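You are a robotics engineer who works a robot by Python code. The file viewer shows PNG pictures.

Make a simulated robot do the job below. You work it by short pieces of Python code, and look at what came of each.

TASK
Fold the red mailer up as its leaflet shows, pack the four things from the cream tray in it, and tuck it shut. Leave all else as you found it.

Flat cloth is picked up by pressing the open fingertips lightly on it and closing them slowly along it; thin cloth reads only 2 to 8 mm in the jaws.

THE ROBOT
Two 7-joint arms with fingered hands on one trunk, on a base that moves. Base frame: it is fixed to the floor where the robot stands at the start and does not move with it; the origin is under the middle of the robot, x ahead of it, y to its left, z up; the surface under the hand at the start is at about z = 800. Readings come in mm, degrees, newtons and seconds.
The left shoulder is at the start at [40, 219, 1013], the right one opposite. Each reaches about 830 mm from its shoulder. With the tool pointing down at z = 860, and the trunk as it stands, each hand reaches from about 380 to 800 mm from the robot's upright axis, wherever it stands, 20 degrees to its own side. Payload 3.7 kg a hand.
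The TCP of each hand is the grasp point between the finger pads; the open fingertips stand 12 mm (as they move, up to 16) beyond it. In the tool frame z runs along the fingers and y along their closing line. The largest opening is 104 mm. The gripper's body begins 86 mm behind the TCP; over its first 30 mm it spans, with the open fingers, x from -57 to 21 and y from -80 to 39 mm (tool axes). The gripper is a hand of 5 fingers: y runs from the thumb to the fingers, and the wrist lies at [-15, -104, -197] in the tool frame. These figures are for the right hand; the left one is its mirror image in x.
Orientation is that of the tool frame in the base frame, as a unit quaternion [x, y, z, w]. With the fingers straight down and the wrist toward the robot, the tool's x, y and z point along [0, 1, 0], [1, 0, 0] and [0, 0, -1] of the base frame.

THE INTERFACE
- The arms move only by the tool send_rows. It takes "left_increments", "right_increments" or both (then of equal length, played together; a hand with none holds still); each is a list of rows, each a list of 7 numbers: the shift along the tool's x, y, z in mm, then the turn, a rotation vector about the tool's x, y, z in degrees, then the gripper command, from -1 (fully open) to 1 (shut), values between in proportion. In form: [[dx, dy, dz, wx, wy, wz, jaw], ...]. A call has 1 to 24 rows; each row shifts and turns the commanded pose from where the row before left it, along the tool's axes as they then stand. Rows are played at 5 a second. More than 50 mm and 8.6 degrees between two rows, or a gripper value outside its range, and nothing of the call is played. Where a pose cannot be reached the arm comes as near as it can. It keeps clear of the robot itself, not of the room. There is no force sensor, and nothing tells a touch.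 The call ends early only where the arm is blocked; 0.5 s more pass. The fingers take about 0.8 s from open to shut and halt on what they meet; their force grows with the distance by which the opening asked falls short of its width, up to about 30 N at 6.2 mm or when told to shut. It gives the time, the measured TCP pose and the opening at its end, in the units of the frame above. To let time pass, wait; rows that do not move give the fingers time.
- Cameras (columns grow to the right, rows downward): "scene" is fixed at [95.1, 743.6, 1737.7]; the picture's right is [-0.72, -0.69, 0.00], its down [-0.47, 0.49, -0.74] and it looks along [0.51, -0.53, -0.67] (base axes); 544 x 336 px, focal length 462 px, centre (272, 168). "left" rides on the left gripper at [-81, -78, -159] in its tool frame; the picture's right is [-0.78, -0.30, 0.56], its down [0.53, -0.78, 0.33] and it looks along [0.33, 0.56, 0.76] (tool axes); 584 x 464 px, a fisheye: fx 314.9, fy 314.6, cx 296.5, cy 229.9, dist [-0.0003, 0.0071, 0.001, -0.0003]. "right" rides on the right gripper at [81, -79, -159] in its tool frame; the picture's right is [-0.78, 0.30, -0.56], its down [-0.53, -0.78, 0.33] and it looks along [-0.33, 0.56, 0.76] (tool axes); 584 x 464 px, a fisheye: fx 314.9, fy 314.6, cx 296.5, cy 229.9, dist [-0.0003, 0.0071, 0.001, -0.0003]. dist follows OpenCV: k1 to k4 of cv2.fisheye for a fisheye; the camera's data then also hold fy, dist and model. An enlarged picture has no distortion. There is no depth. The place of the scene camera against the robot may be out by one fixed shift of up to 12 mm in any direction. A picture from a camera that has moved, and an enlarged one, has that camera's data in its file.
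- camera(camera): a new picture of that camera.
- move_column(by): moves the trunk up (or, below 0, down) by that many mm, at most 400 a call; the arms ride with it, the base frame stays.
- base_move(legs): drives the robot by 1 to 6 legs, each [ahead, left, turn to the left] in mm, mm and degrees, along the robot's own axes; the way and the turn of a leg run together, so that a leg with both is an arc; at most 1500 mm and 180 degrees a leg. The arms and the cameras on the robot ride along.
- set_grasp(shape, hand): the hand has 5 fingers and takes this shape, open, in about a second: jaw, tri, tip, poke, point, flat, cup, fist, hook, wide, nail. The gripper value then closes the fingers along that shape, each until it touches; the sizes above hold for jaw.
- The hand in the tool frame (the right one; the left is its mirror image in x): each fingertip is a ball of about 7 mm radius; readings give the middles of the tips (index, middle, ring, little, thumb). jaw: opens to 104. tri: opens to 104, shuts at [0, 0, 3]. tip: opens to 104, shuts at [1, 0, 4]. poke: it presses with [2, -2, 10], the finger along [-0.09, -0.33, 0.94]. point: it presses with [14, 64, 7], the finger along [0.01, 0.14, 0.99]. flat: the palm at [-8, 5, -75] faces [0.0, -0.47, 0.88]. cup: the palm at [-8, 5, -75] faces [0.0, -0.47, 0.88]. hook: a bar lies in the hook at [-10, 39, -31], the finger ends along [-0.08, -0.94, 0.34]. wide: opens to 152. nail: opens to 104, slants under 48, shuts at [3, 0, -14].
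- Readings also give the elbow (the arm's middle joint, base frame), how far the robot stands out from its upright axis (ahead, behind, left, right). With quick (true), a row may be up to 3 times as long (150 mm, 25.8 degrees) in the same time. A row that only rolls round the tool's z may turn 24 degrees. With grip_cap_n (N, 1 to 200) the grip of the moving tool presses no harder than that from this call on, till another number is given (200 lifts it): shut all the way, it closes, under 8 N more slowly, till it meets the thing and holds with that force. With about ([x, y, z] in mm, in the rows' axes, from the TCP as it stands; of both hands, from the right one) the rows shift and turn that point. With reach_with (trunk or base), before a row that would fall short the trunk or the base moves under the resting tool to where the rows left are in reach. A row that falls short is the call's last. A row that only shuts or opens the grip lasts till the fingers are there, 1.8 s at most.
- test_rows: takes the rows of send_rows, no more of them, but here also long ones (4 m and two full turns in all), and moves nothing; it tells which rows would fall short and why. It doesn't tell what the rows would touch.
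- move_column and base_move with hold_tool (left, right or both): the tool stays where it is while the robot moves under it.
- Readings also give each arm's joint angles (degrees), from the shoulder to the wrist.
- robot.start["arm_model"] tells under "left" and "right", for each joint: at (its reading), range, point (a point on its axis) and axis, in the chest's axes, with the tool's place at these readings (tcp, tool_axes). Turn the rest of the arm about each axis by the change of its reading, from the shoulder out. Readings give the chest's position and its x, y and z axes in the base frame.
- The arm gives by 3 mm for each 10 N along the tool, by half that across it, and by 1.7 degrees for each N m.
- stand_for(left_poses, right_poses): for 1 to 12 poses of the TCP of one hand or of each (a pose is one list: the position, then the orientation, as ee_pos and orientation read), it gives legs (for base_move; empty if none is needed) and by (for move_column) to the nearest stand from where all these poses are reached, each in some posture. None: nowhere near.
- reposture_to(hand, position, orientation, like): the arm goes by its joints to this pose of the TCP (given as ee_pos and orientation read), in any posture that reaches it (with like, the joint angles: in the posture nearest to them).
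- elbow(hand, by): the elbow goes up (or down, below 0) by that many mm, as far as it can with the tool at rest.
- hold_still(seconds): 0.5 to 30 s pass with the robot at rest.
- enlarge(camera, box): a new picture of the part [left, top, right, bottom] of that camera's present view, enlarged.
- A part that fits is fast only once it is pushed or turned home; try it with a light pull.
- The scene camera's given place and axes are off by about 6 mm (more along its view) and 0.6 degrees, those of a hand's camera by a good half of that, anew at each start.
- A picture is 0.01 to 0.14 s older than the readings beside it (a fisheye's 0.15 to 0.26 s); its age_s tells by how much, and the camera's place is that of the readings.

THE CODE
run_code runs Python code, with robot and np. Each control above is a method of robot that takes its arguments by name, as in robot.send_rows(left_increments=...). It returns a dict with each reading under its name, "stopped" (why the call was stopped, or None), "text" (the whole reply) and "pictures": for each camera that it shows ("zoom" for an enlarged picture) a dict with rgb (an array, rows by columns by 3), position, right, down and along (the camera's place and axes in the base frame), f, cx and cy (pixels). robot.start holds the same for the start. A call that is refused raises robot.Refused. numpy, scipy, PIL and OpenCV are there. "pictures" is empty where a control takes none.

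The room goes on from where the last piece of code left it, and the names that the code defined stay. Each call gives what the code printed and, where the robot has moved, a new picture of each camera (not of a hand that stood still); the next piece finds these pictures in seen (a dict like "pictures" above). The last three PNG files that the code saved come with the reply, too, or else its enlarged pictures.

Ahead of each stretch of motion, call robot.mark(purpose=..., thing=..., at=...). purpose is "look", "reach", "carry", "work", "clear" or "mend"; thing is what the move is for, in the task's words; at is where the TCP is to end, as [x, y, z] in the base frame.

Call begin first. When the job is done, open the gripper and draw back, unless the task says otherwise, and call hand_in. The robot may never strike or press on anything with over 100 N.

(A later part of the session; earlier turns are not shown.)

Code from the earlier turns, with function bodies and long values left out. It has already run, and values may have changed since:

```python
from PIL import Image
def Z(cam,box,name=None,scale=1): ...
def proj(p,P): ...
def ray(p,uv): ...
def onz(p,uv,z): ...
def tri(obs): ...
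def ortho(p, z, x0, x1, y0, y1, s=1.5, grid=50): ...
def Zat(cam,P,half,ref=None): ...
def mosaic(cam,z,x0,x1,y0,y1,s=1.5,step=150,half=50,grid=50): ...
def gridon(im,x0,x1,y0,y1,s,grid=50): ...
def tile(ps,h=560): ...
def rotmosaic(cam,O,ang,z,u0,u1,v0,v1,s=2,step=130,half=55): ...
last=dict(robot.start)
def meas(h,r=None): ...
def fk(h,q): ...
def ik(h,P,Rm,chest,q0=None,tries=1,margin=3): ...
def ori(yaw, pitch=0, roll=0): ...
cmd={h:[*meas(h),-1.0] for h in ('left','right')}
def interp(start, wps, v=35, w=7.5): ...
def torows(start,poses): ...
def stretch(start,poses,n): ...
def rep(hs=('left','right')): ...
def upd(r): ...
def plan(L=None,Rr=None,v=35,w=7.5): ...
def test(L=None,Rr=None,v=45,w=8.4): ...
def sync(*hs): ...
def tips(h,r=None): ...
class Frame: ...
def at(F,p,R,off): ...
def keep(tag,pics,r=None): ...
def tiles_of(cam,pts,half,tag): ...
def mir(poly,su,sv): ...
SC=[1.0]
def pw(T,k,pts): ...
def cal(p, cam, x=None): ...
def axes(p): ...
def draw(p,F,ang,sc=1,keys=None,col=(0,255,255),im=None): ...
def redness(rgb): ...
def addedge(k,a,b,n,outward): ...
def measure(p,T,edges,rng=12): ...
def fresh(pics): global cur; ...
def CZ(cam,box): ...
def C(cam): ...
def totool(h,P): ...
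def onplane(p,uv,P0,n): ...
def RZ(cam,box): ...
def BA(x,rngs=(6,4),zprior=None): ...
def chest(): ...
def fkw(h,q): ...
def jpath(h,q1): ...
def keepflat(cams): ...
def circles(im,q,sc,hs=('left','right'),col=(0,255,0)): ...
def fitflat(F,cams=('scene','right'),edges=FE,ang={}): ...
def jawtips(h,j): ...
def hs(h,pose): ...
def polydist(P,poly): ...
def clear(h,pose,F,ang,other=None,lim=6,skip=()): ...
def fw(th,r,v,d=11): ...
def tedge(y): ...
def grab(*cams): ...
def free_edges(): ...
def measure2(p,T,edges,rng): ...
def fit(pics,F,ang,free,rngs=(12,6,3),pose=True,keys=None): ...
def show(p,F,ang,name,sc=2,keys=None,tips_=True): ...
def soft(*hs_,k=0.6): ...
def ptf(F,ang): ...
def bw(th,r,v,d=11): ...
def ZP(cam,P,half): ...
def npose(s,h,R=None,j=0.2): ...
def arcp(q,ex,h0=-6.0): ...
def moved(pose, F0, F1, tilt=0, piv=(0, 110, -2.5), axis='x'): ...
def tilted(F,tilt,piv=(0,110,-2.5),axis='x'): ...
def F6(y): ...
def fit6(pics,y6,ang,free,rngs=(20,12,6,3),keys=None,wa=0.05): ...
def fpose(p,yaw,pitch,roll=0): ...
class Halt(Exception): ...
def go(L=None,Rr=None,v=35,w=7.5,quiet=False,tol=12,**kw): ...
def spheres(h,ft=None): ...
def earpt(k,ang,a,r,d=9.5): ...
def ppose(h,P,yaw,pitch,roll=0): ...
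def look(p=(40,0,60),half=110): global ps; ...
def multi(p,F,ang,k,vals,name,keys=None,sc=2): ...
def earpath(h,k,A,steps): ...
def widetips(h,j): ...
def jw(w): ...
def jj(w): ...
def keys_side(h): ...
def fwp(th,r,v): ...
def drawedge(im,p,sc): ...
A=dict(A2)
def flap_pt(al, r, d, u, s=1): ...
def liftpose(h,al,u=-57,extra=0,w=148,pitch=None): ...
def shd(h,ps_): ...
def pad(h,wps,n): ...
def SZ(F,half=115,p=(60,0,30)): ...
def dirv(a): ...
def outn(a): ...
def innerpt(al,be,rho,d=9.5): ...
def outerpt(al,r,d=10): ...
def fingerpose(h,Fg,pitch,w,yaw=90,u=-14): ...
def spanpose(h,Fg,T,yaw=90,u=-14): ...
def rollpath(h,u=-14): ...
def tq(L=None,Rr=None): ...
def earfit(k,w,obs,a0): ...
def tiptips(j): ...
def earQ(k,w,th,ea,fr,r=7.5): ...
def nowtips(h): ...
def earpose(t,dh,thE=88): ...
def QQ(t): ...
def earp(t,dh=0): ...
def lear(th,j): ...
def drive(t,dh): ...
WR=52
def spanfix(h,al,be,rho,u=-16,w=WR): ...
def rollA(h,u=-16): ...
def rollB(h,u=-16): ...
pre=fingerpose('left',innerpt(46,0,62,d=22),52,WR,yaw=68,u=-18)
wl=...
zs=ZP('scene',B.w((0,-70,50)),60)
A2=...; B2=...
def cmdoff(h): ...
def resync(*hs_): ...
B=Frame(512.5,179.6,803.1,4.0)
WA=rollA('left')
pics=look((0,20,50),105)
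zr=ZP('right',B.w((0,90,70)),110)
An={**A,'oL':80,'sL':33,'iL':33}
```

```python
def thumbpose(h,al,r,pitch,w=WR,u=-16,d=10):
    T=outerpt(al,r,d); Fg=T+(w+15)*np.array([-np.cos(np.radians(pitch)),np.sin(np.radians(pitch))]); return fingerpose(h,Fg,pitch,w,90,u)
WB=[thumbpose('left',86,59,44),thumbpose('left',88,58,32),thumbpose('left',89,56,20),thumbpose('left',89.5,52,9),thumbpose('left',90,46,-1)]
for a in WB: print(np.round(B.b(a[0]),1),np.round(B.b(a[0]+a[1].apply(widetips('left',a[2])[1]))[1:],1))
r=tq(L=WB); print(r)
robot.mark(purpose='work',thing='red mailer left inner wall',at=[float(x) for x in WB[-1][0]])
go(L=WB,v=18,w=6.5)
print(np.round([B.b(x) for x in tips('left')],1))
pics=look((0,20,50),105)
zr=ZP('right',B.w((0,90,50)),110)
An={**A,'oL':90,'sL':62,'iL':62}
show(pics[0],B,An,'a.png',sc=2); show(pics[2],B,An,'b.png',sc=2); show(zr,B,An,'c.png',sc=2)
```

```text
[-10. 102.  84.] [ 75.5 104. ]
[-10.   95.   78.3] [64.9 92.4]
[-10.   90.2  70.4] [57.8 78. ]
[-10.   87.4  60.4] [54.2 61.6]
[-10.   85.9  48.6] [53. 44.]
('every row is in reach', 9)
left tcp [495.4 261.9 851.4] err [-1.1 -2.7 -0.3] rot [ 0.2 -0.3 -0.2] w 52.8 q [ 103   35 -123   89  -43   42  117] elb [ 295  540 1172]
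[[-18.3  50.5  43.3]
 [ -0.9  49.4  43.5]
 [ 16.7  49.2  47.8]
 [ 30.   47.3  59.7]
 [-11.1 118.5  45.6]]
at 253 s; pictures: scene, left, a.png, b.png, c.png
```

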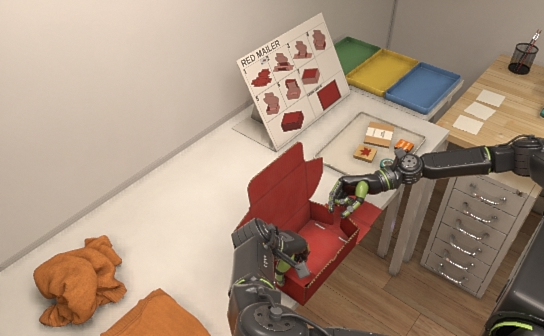

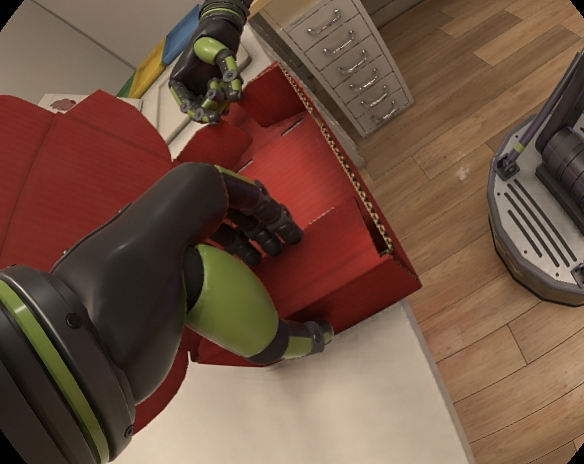

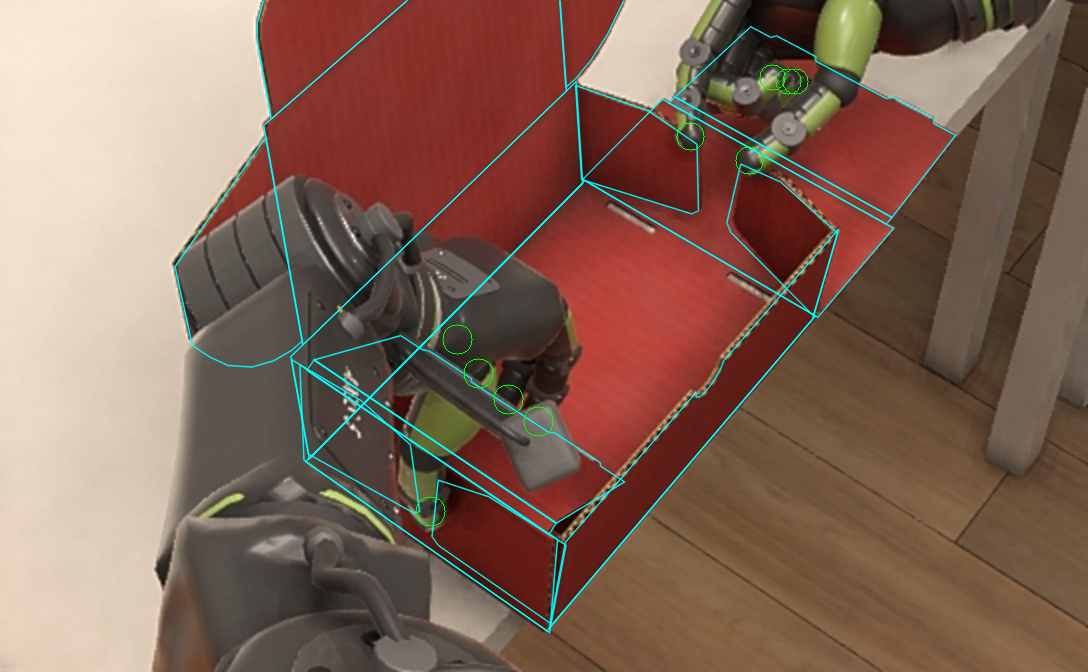

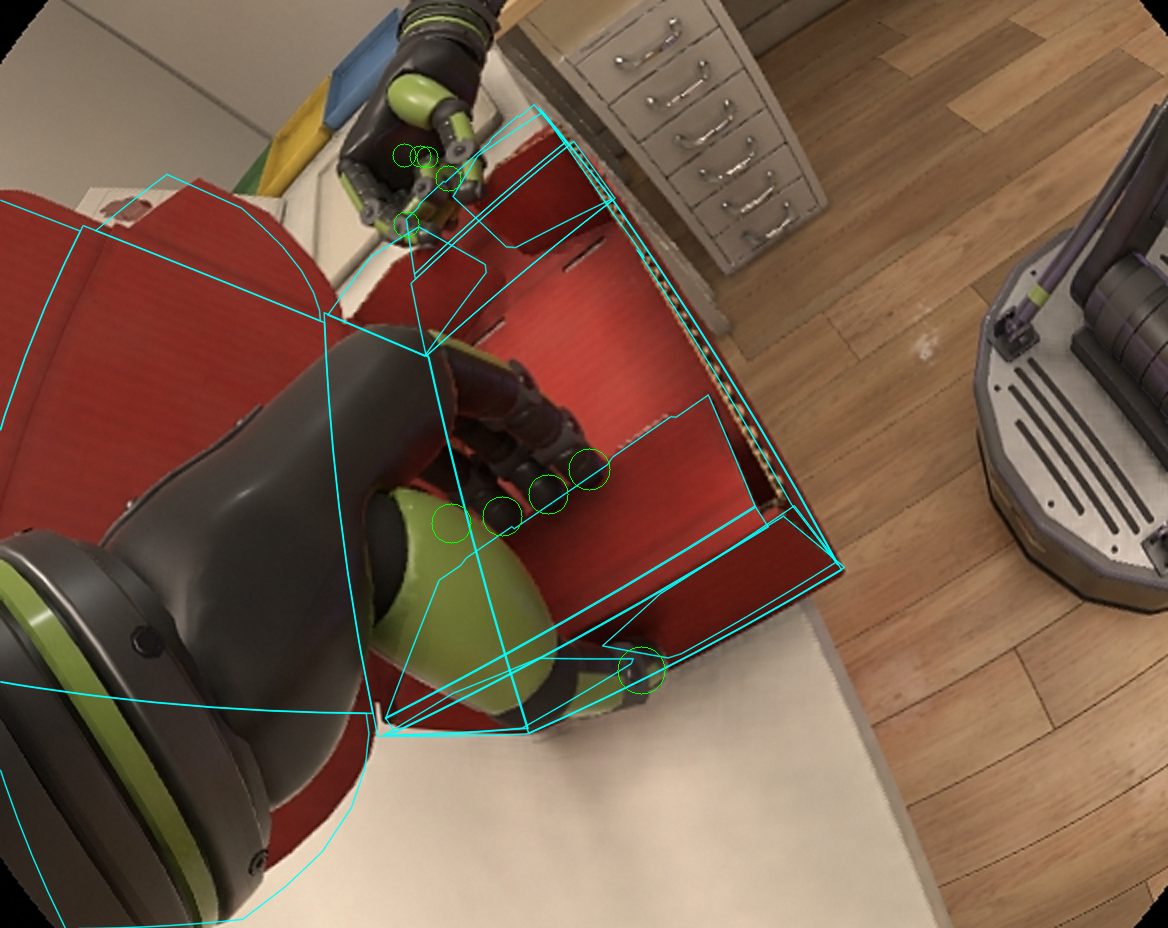

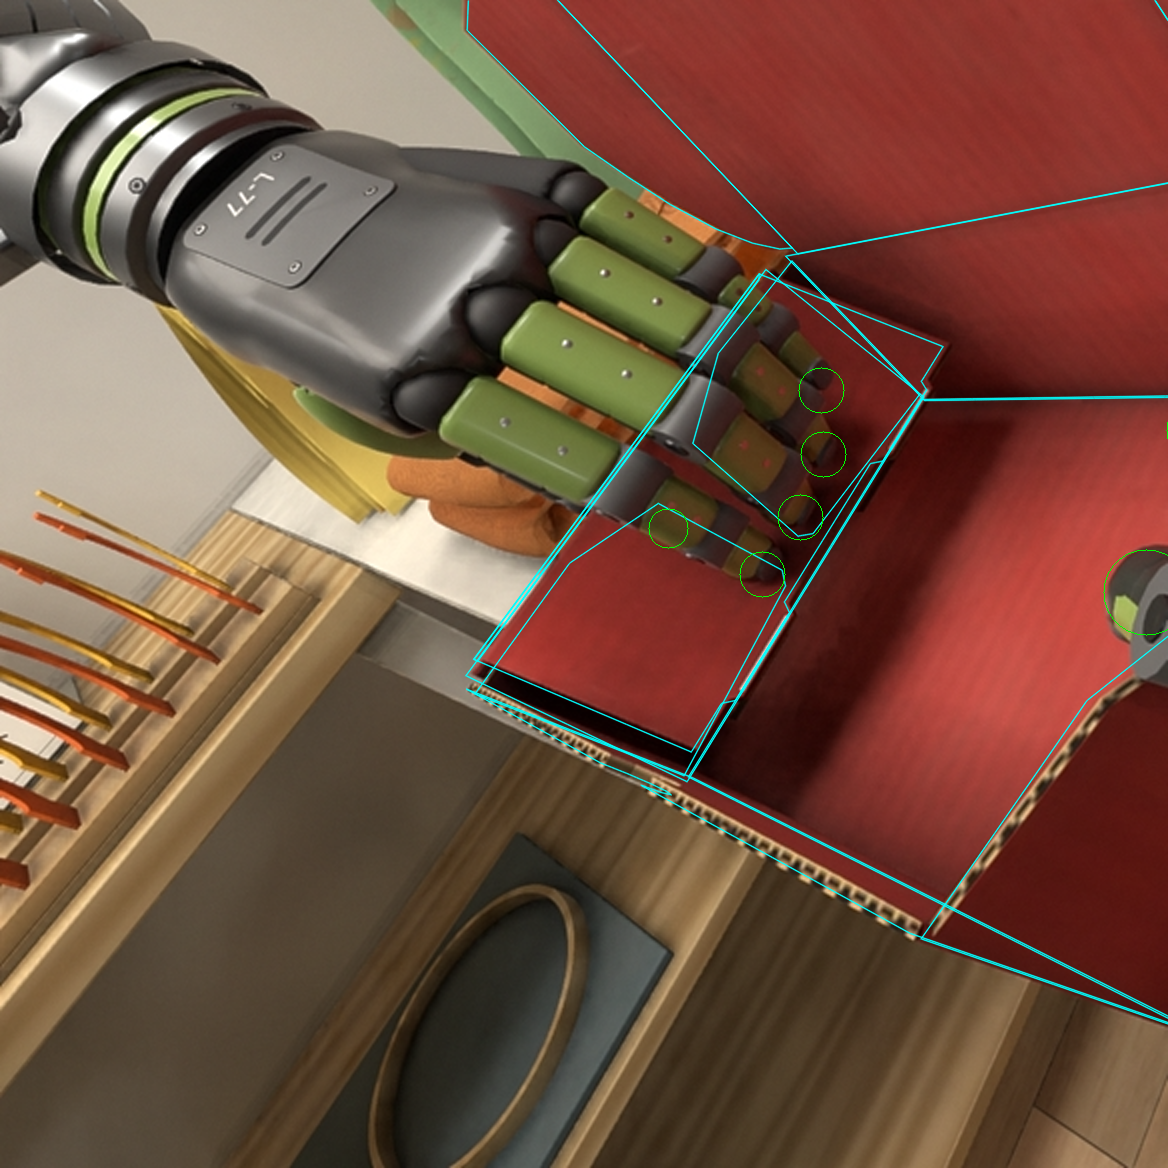

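```python
WC=[thumbpose('left',90,r_,-1-p_,w=w_,d=10.8)+(1,) for r_,p_,w_ in ((44,1,46),(42,2,40),(40,3,34),(38,4,28))]
robot.mark(purpose='work',thing='red mailer left inner wall',at=[float(x) for x in WC[-1][0]])
go(L=WC,grip_cap_n=10)
print(np.round([B.b(x) for x in tips('left')],1)); print(np.round([B.b(x) for x in nowtips('left')],1))
pics=look((0,20,50),105)
zr=ZP('right',B.w((0,90,40)),100)
An={**A,'oL':90,'sL':73,'iL':73}
show(pics[2],B,An,'b.png',sc=2); show(zr,B,An,'c.png',sc=2)
```

```text
left tcp [495.6 279.  841.3] err [-0.1  1.8 -1.3] rot [ 0.3 -0.2  0. ] w 31.6 q [ 104   34 -125   89  -46   43  119] elb [ 300  534 1174]
[[-15.8  79.6  33. ]
 [  1.4  78.6  32.7]
 [ 17.9  80.9  36.9]
 [ 32.5  77.7  48.3]
 [-10.1 121.2  38.3]]
[[-16.1  77.7  33.9]
 [  0.9  77.5  33.9]
 [ 18.   78.3  36.9]
 [ 32.   77.4  48.9]
 [-10.3 118.4  38.9]]
at 255 s; pictures: scene, right, left, b.png, c.png
```

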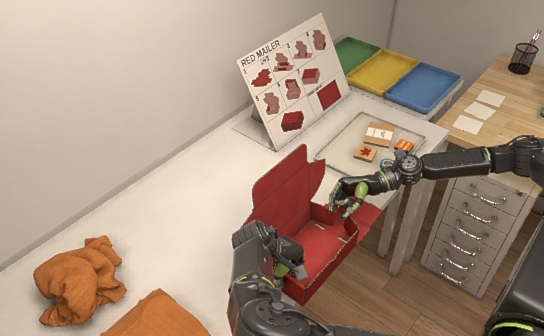

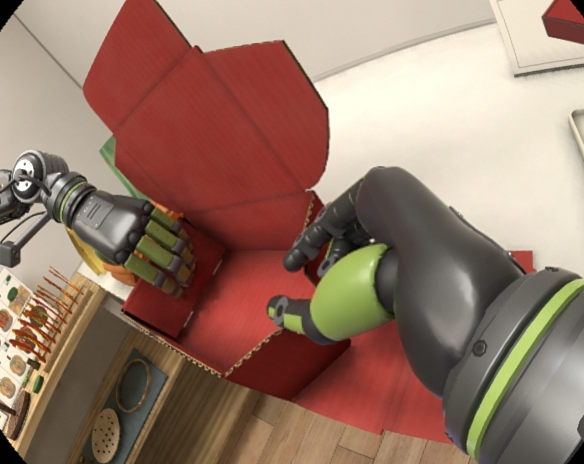

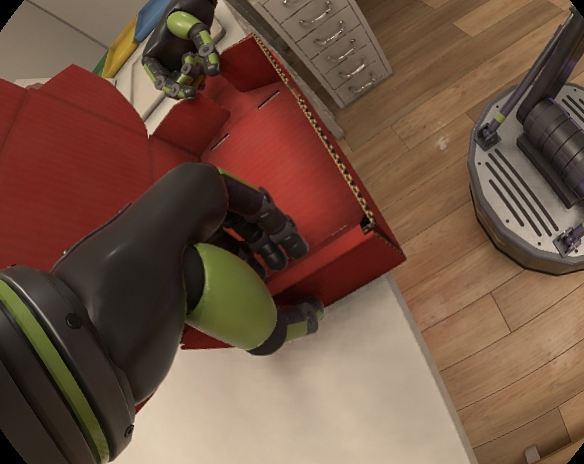

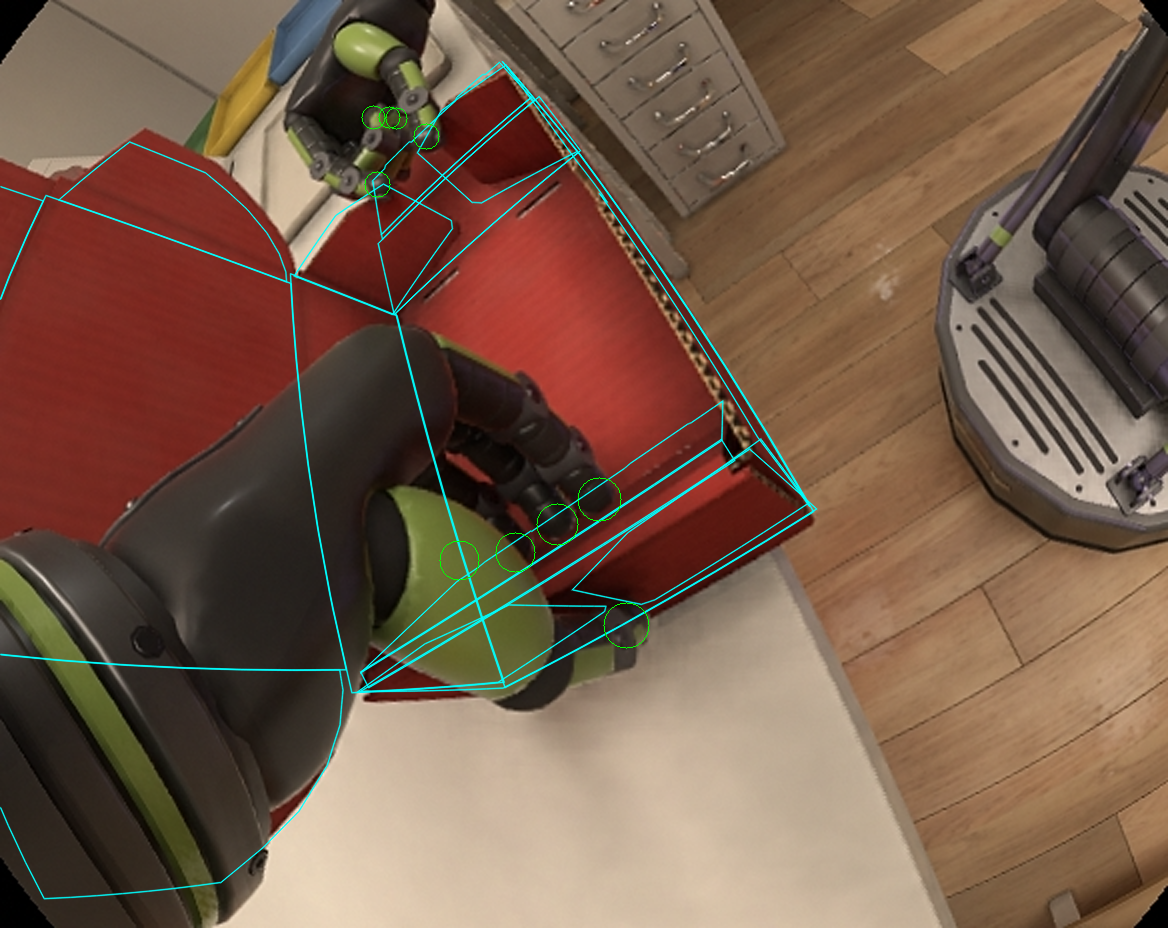

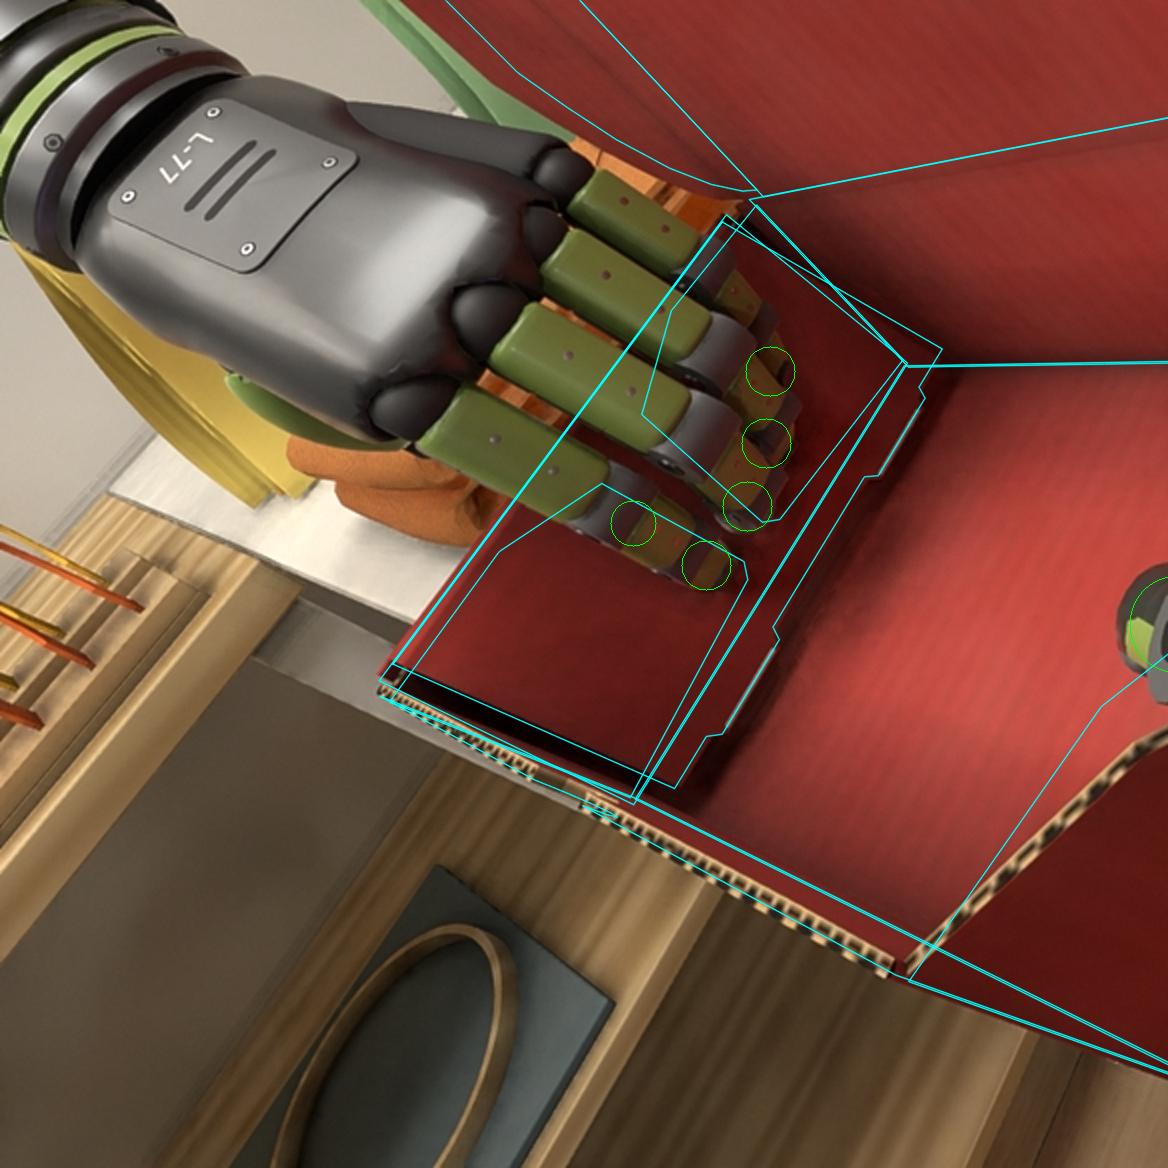

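```python
WD=[thumbpose('left',90,r_,-p_,w=w_,d=10.8)+(1,) for r_,p_,w_ in ((36,5,22),(35,4,16),(34,3,10))]
WD.append((WD[-1][0],WD[-1][1],1,1))
robot.mark(purpose='work',thing='red mailer left inner wall',at=[float(x) for x in WD[-1][0]])
go(L=WD,grip_cap_n=20)
print(np.round([B.b(x) for x in tips('left')],1)); print(np.round([B.b(x) for x in nowtips('left')],1))
pics=look((0,20,50),105)
zr=ZP('right',B.w((0,100,20)),70)
An={**A,'oL':90,'sL':90,'iL':90}
show(pics[2],B,An,'b.png',sc=2); Image.fromarray(zr['rgb']).resize((1168,1168),Image.BICUBIC).save('c.png'); show(zr,B,An,'a.png',sc=2)
```

```text
left tcp [496.7 283.9 840.3] err [ 1.7 -2.3  0.3] rot [ 0.1 -0.4 -0.2] w 19.3 q [ 102   36 -124   89  -44   43  116] elb [ 294  546 1164]
[[-14.1  88.5  32.5]
 [  2.6  86.7  33. ]
 [ 19.1  87.8  36.9]
 [ 33.6  90.6  49.2]
 [ -8.7 118.4  35.3]]
[[-16.2  90.8  30.9]
 [  0.7  89.6  30.9]
 [ 17.8  90.4  34.9]
 [ 32.1  93.4  47.9]
 [-11.1 120.5  34.9]]
at 256 s; pictures: scene, left, b.png, c.png, a.png
```

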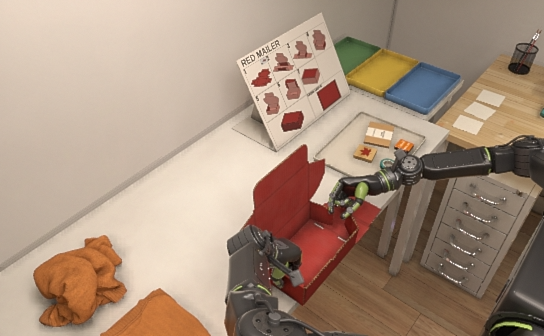

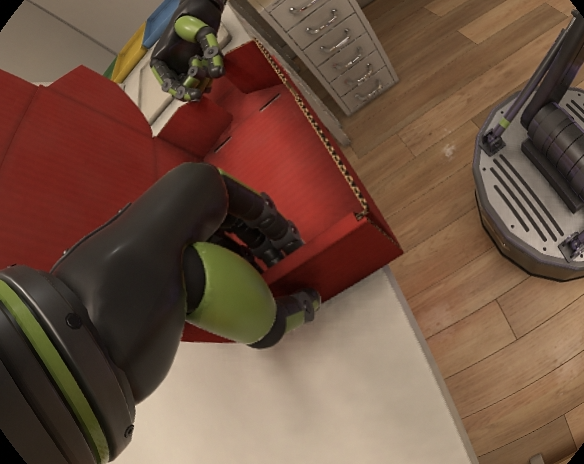

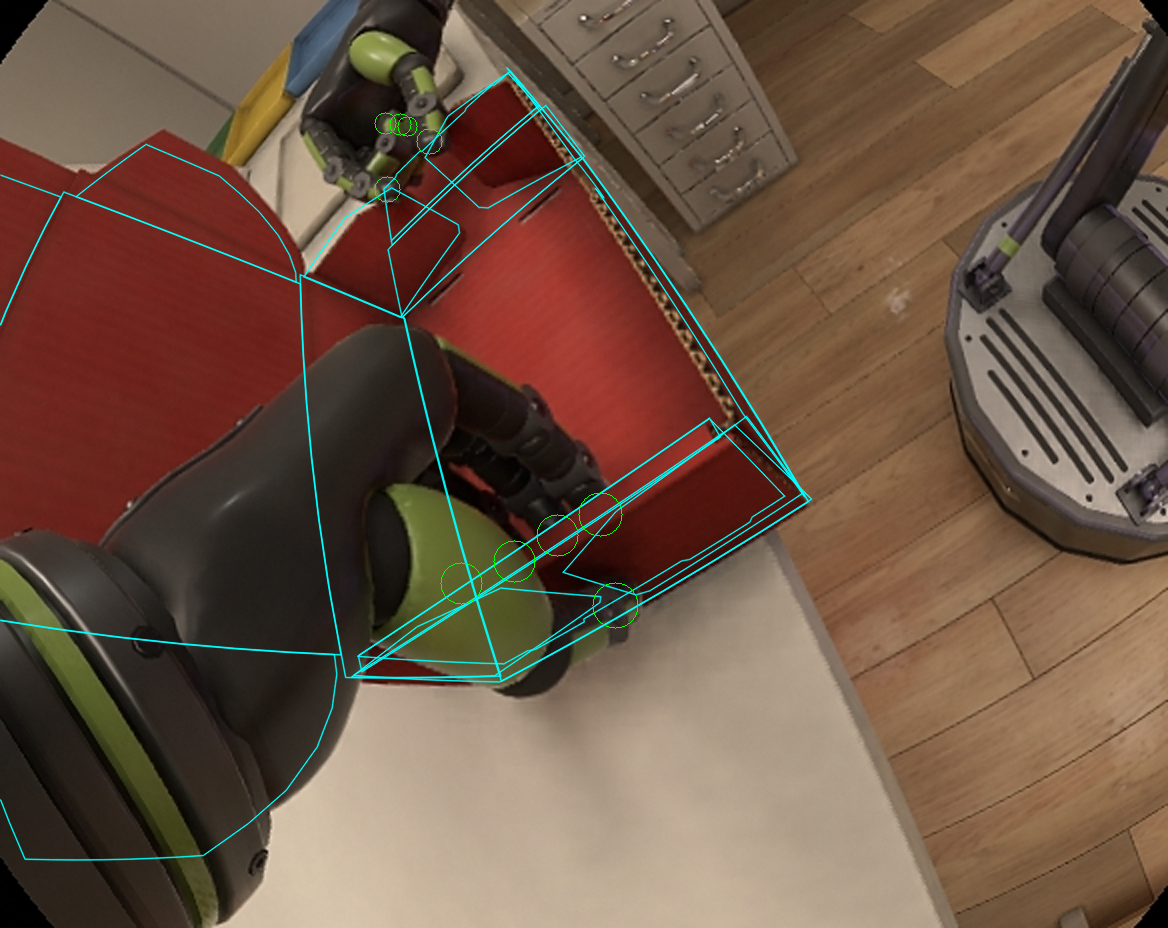

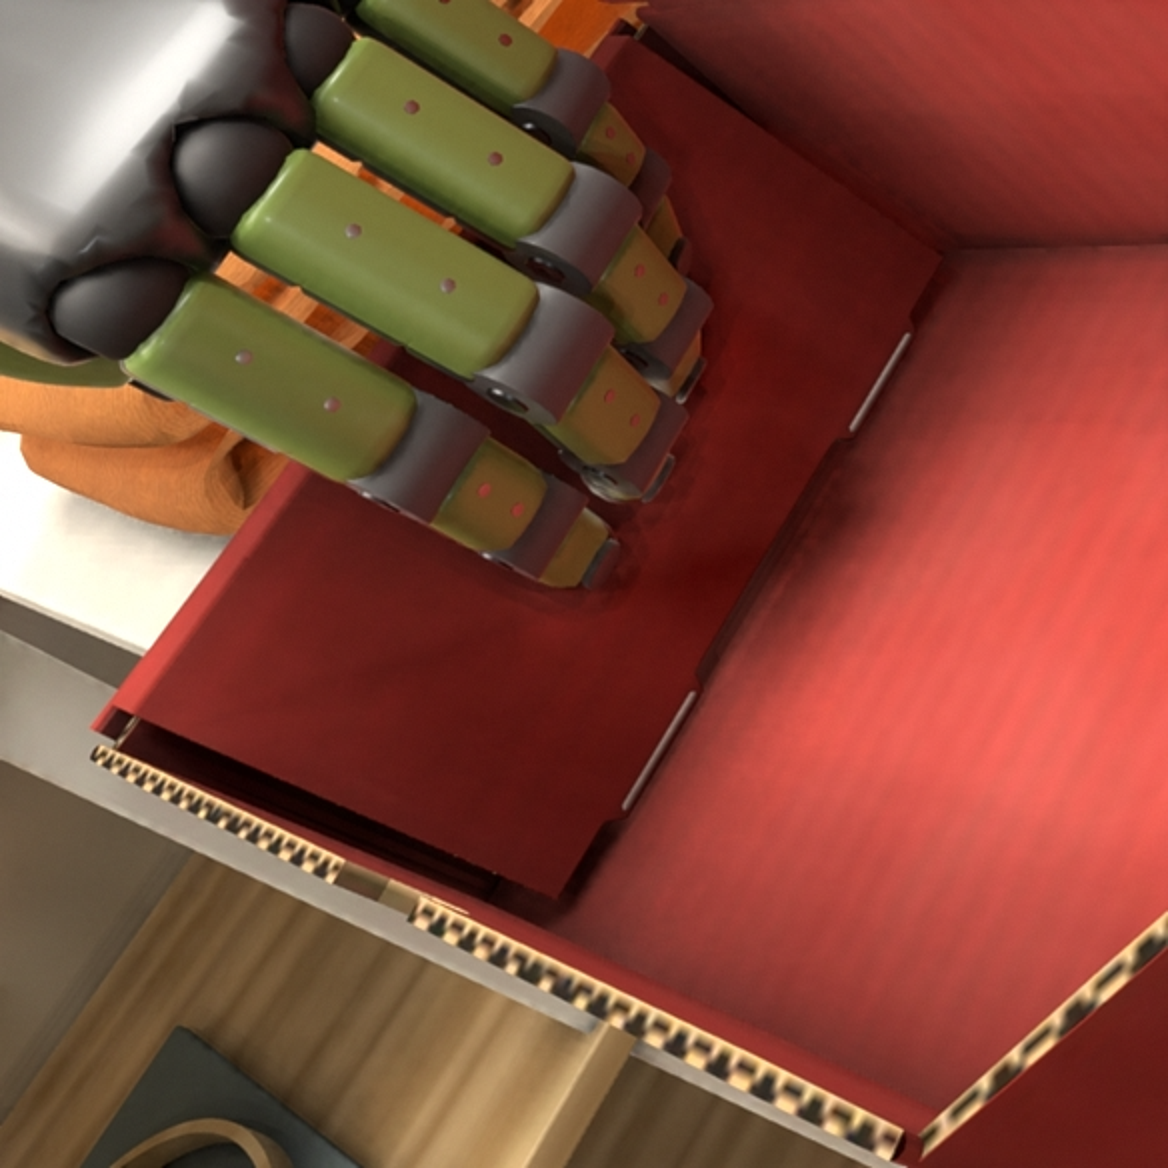

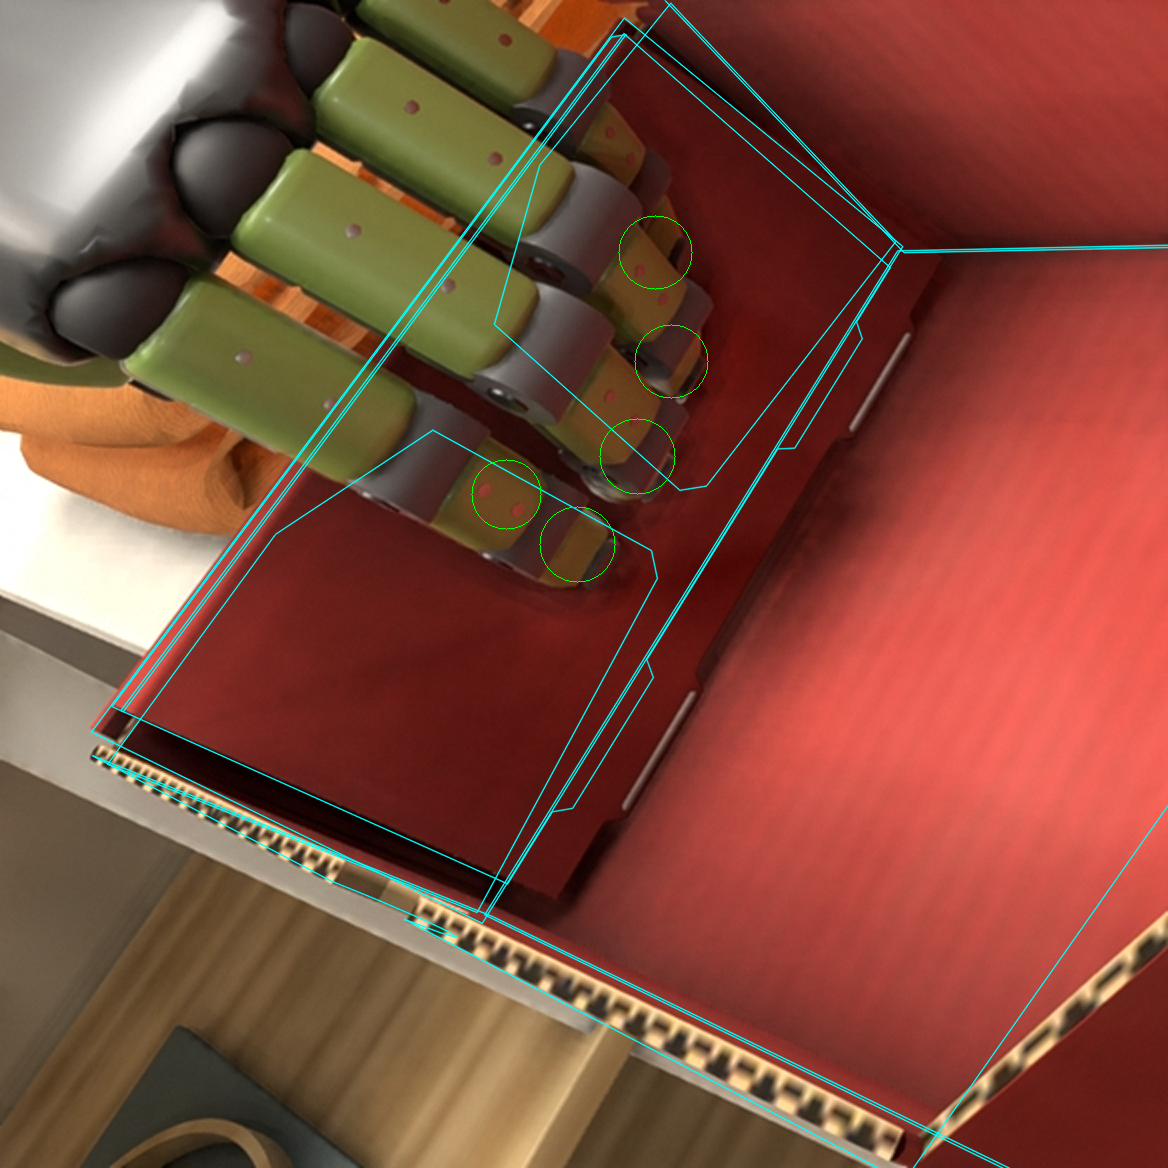

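```python
pics=look((0,20,50),105)
z1=ZP('right',B.w((-35,90,3)),28); z2=ZP('right',B.w((-66,107,70)),25); z3=ZP('left',B.w((-66,107,70)),40)
Image.fromarray(tile([z1,z2],700)).save('a.png'); Image.fromarray(z3['rgb']).resize((900,900),Image.BICUBIC).save('b.png')
# place of the inner wall's lower corners and tab ends, seen from the right camera
for nm,uv,u_ in (('front low corner',(560,897),-64*SC[0]),('front tab a',(625,808),-49*SC[0]),('front tab b',(693,692),-24*SC[0]),('back tab a',(853,430),24*SC[0]),('back tab b',(908,335),49*SC[0]),('top front',(112,706),-66.7*SC[0])):
    uv=np.array(uv)/2; print(nm,np.round(B.b(onplane(zr,uv,B.w((u_,0,0)),B.R.apply([1,0,0]))),1),np.round(B.b(onz(zr,uv,803.1)),1))
```

```text
front low corner [-63.2  25.4  35.3] [-61.8  90.4   0. ]
front tab a [-48.4  47.7  21.6] [-45.7  87.1   0. ]
front tab b [-23.7  94.9  -3.9] [-24.6  87.7   0. ]
back tab a [23.7 72.   8.4] [28.  87.2  0. ]
back tab b [48.4 86.5  0.8] [48.9 88.   0. ]
top front [-65.9 112.   70.8] [-63.8 333.7   0. ]
at 256 s; pictures: a.png, b.png
```

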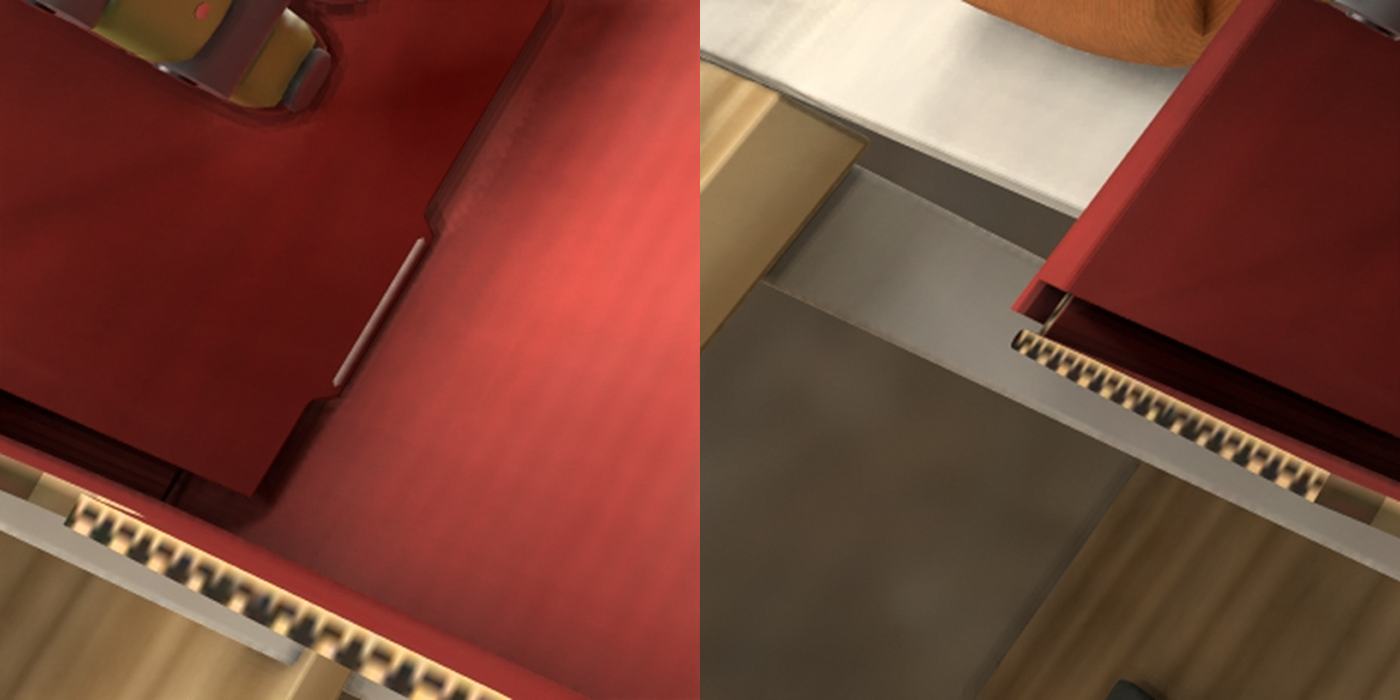

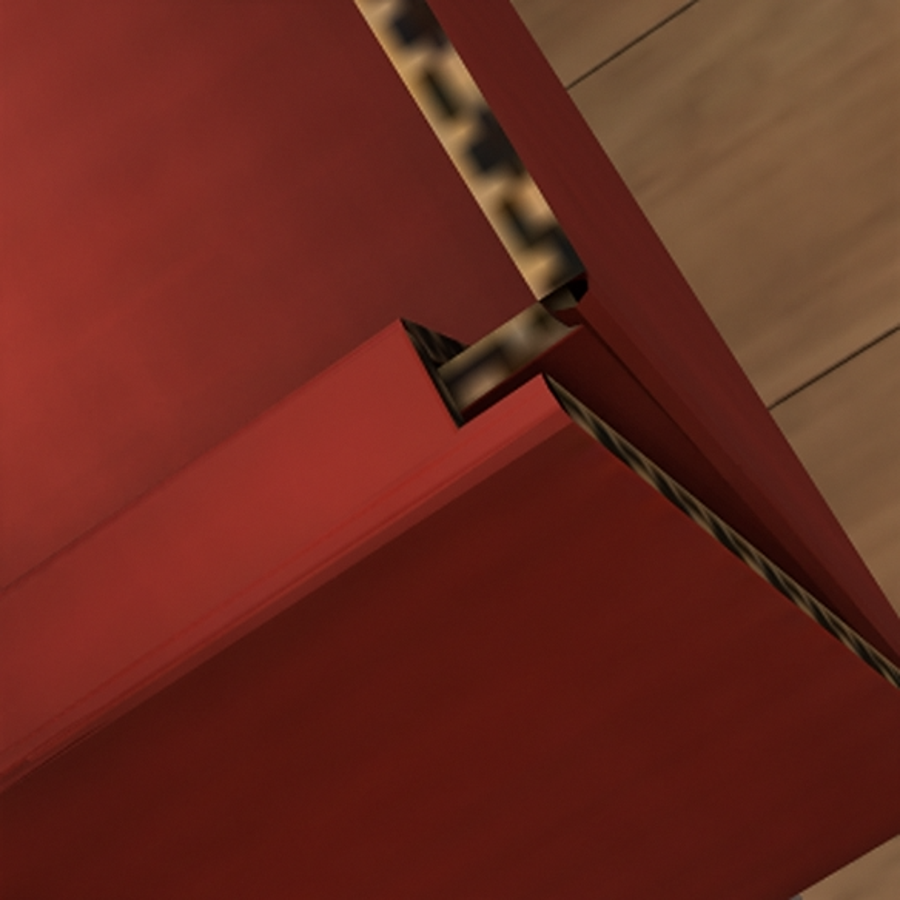

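```python
WE=[thumbpose('left',90,34.5,2,w=12,d=11.3),thumbpose('left',90,35,6,w=9,d=11)]
WE=[(a[0],a[1],1,1) for a in WE]; WE.append((WE[-1][0],WE[-1][1],1,1))
print(B.b(cmd['left'][0]),[B.b(a[0]) for a in WE])
robot.mark(purpose='work',thing='red mailer left inner wall (tabs into slots)',at=[float(x) for x in WE[-1][0]])
r=go(L=WE,grip_cap_n=28); print([l for l in r['text'].split('\n') if 'click' in l.lower() or 'heard' in l.lower() or 'sound' in l.lower()])
print(np.round([B.b(x) for x in tips('left')],1)); print(np.round([B.b(x) for x in nowtips('left')],1))
pics=look((0,20,50),105)
zr=ZP('right',B.w((0,100,20)),70)
Image.fromarray(zr['rgb']).resize((1168,1168),Image.BICUBIC).save('c.png')
```

```text
[-10.  107.6  36.9] [array([-10. , 107.4,  38.6]), array([-10. , 108.9,  39.9]), array([-10. , 108.9,  39.9])]
left tcp [494.1 286.9 842.2] err [-0.8 -0.7 -0.8] rot [ 0.4  0.2 -0.2] w 11.7 q [  96   42 -118   87  -39   45  106] elb [ 278  565 1139]
[]
[[-17.9  96.6  37. ]
 [ -0.1  95.9  36.7]
 [ 16.5  95.3  41.9]
 [ 31.1  97.   52.7]
 [-11.7 114.9  37.9]]
[[-16.7  97.8  36.9]
 [  1.2  96.5  37.9]
 [ 17.3  96.4  41.9]
 [ 31.4  98.4  52.9]
 [-11.4 116.5  38.9]]
at 257 s; pictures: scene, left, c.png
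```

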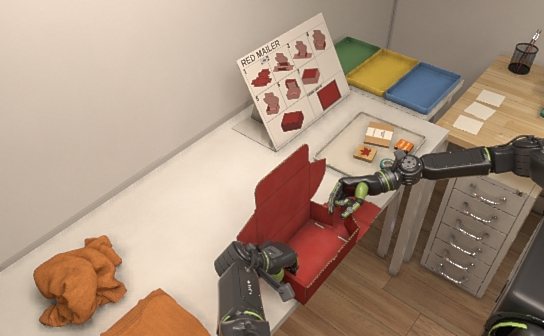

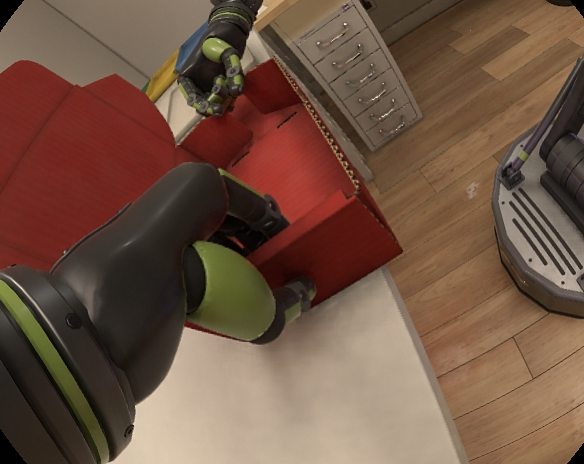

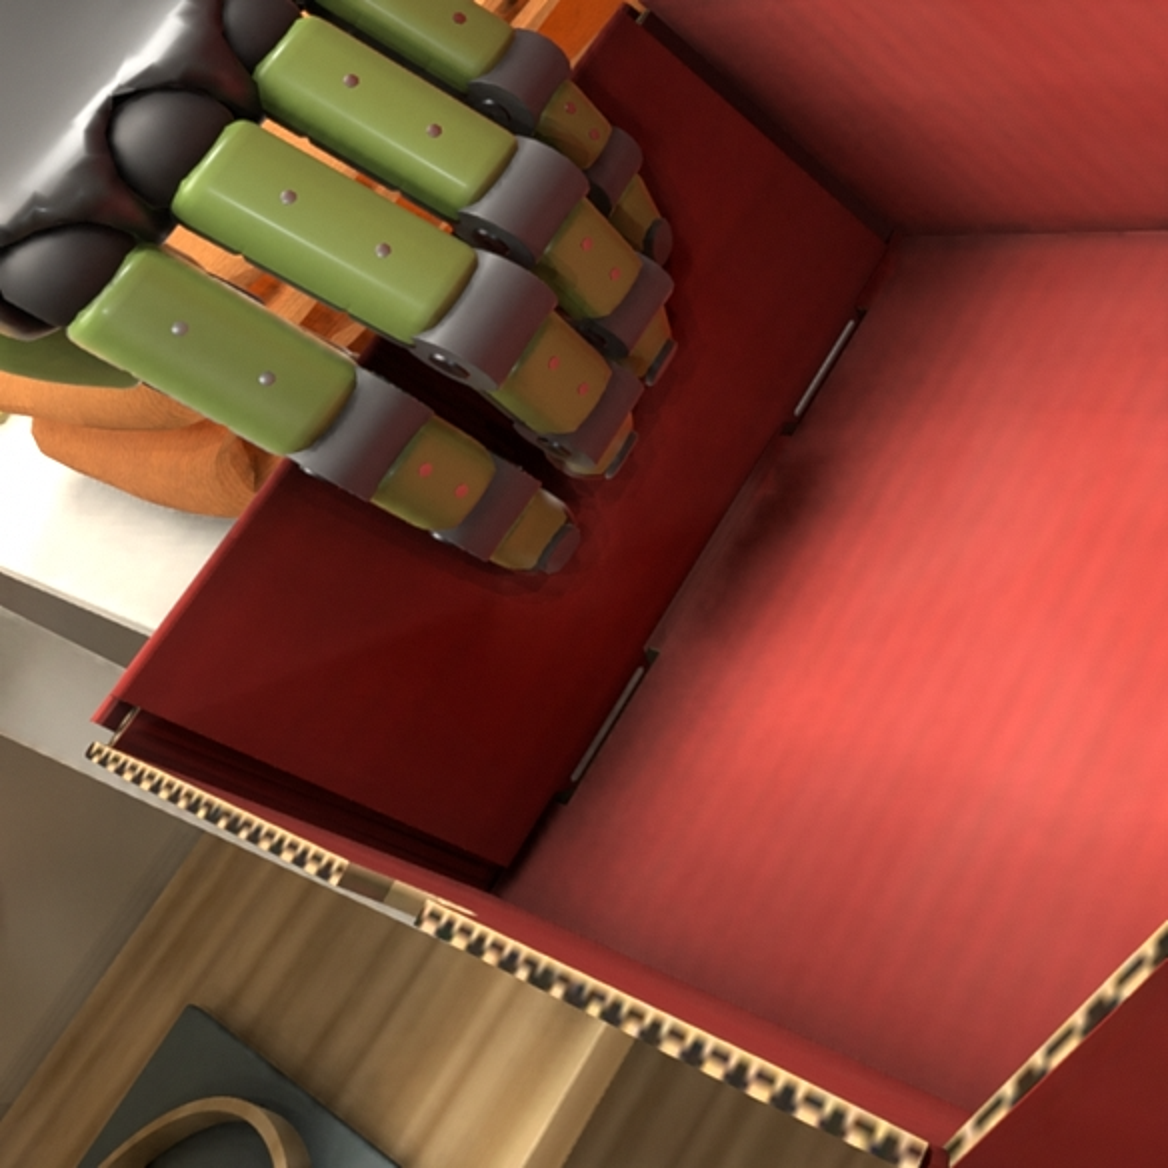

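```python
print(r['text'][-600:])
p=B.b(cmd['left'][0])
WF=[(B.w((p[0],107.6,p[2]-3)),B.ori(-90,1),1,1),(B.w((p[0],107.4,p[2]-6.5)),B.ori(-90,-3),1,1)]
robot.mark(purpose='work',thing='red mailer left inner wall (tabs into slots)',at=[float(x) for x in WF[-1][0]])
r=go(L=WF); print([k for k in r if k not in last or 'click' in k]); print([l for l in r['text'].split('\n') if not l.startswith(('left','right','chest','stands','robot','trunk','t:'))])
print(np.round([B.b(x) for x in tips('left')],1))
pics=look((0,20,50),105)
zr=ZP('right',B.w((0,100,20)),70); z1=ZP('right',B.w((-35,100,3)),25)
Image.fromarray(tile([zr,z1],800)).save('c.png')
```

```text
3, 0.375, -0.454]
right_grip_width: 14.3
right_shape: tip
right_fingertips: [[0.2, 15.2, 5.0], [-9.0, -3.4, -46.7], [-25.0, -7.2, -55.1], [-35.3, -7.7, -62.0], [-0.4, -14.9, 3.3]]
right_joint angles: [40.0, 55.3, -61.3, 97.3, 140.2, -20.6, -3.9]
right_elbow: [224.1, -327.8, 978.3]
left joints allow a turn about the tool's z of: [310.0, -30.0]
trunk travel left (down, up): [-360.0, 111.0]
robot x, y, heading: [18.2, 132.7, 4.4]
stands out: [552.0, 369.0, 494.0, 546.0]
chest position: [22.1, 131.8, 1120.7]
chest axes: [[0.9975, 0.0711, -0.0017], [-0.0711, 0.9975, 0.0003], [0.0017, -0.0002, 1.0]]
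left tcp [495.1 286.7 840.4] err [0.1 0.7 3.9] rot [-0.1  0.   0. ] w 11.1 q [ 102   37 -123   88  -44   44  115] elb [ 293  546 1163]
[]
[]
[[-16.9  98.4  33.4]
 [  0.9  97.6  34.2]
 [ 17.6  96.2  38. ]
 [ 31.4  97.4  49.3]
 [-10.9 116.1  35.9]]
at 258 s; pictures: scene, left, c.png
```

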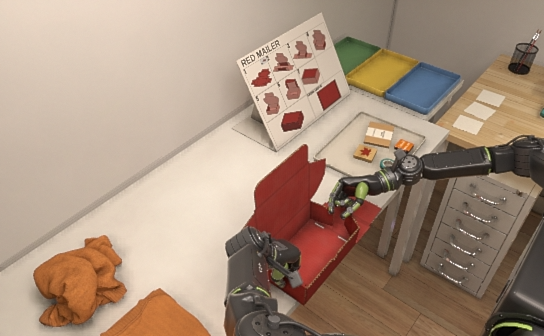

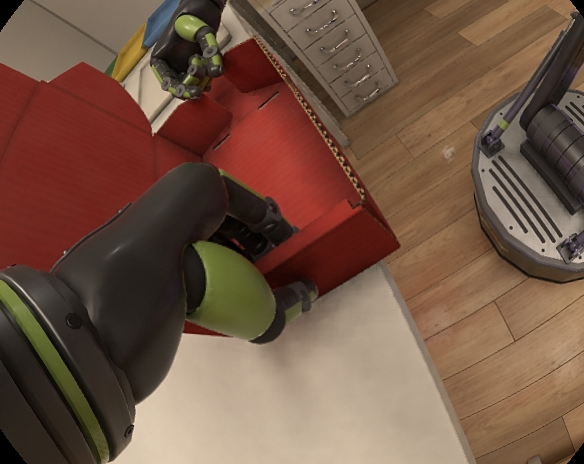

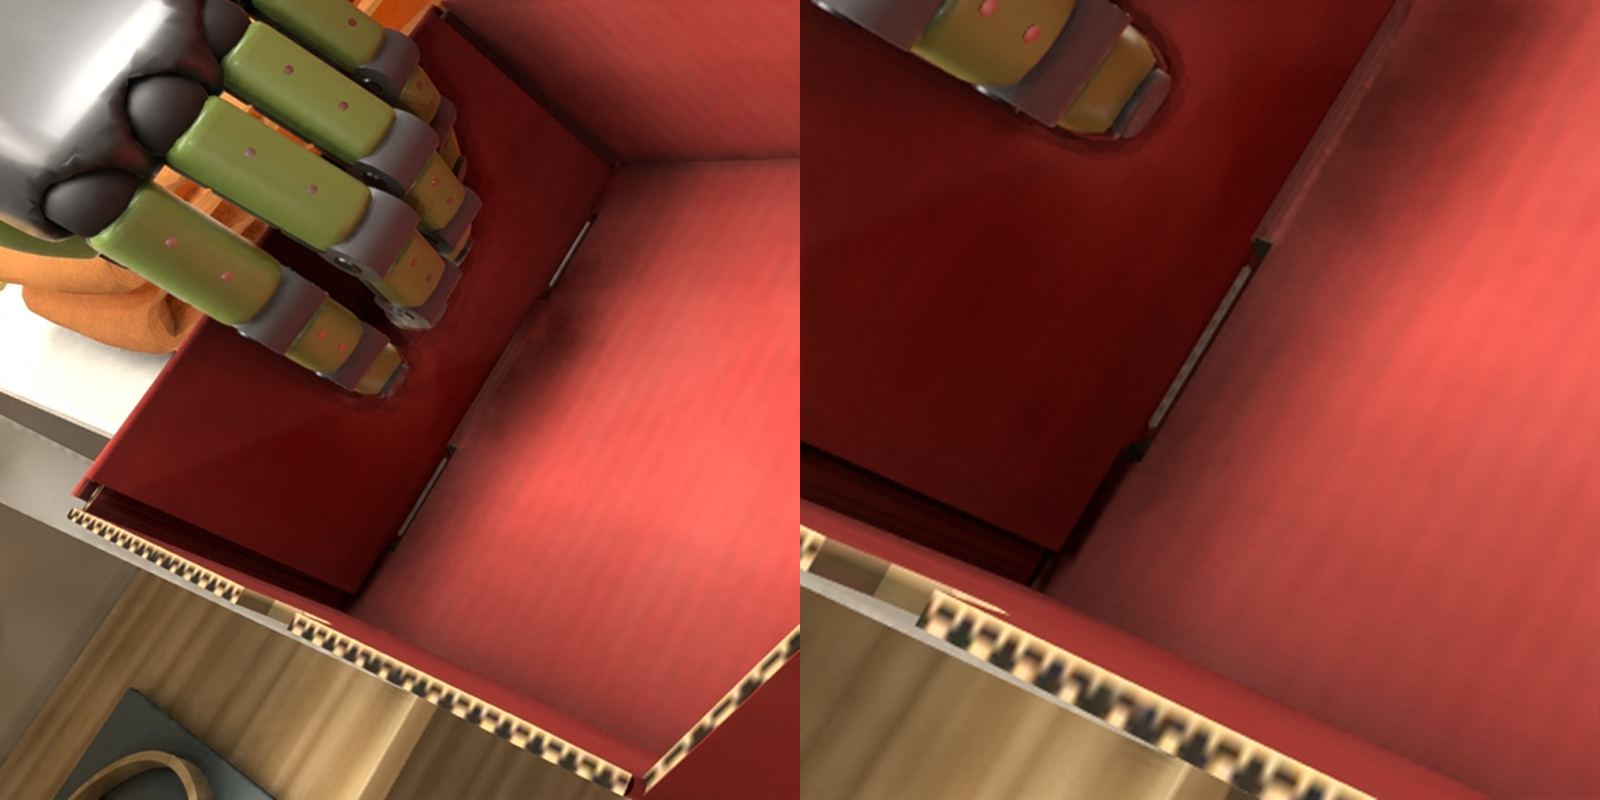

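```python
z2=ZP('right',B.w((-66,107,70)),16); z3=ZP('left',B.w((-66,107,70)),30); z4=ZP('right',B.w((-24,101,1)),14); z5=ZP('right',B.w((37,101,1)),18)
Image.fromarray(tile([z2,z3],750)).save('a.png'); Image.fromarray(tile([z4,z5],750)).save('b.png')
z6=ZP('scene',B.w((-66,107,60)),22); Image.fromarray(z6['rgb']).resize((1088,672),Image.BICUBIC).save('c.png')
```

```text
at 258 s; pictures: a.png, b.png, c.png
```

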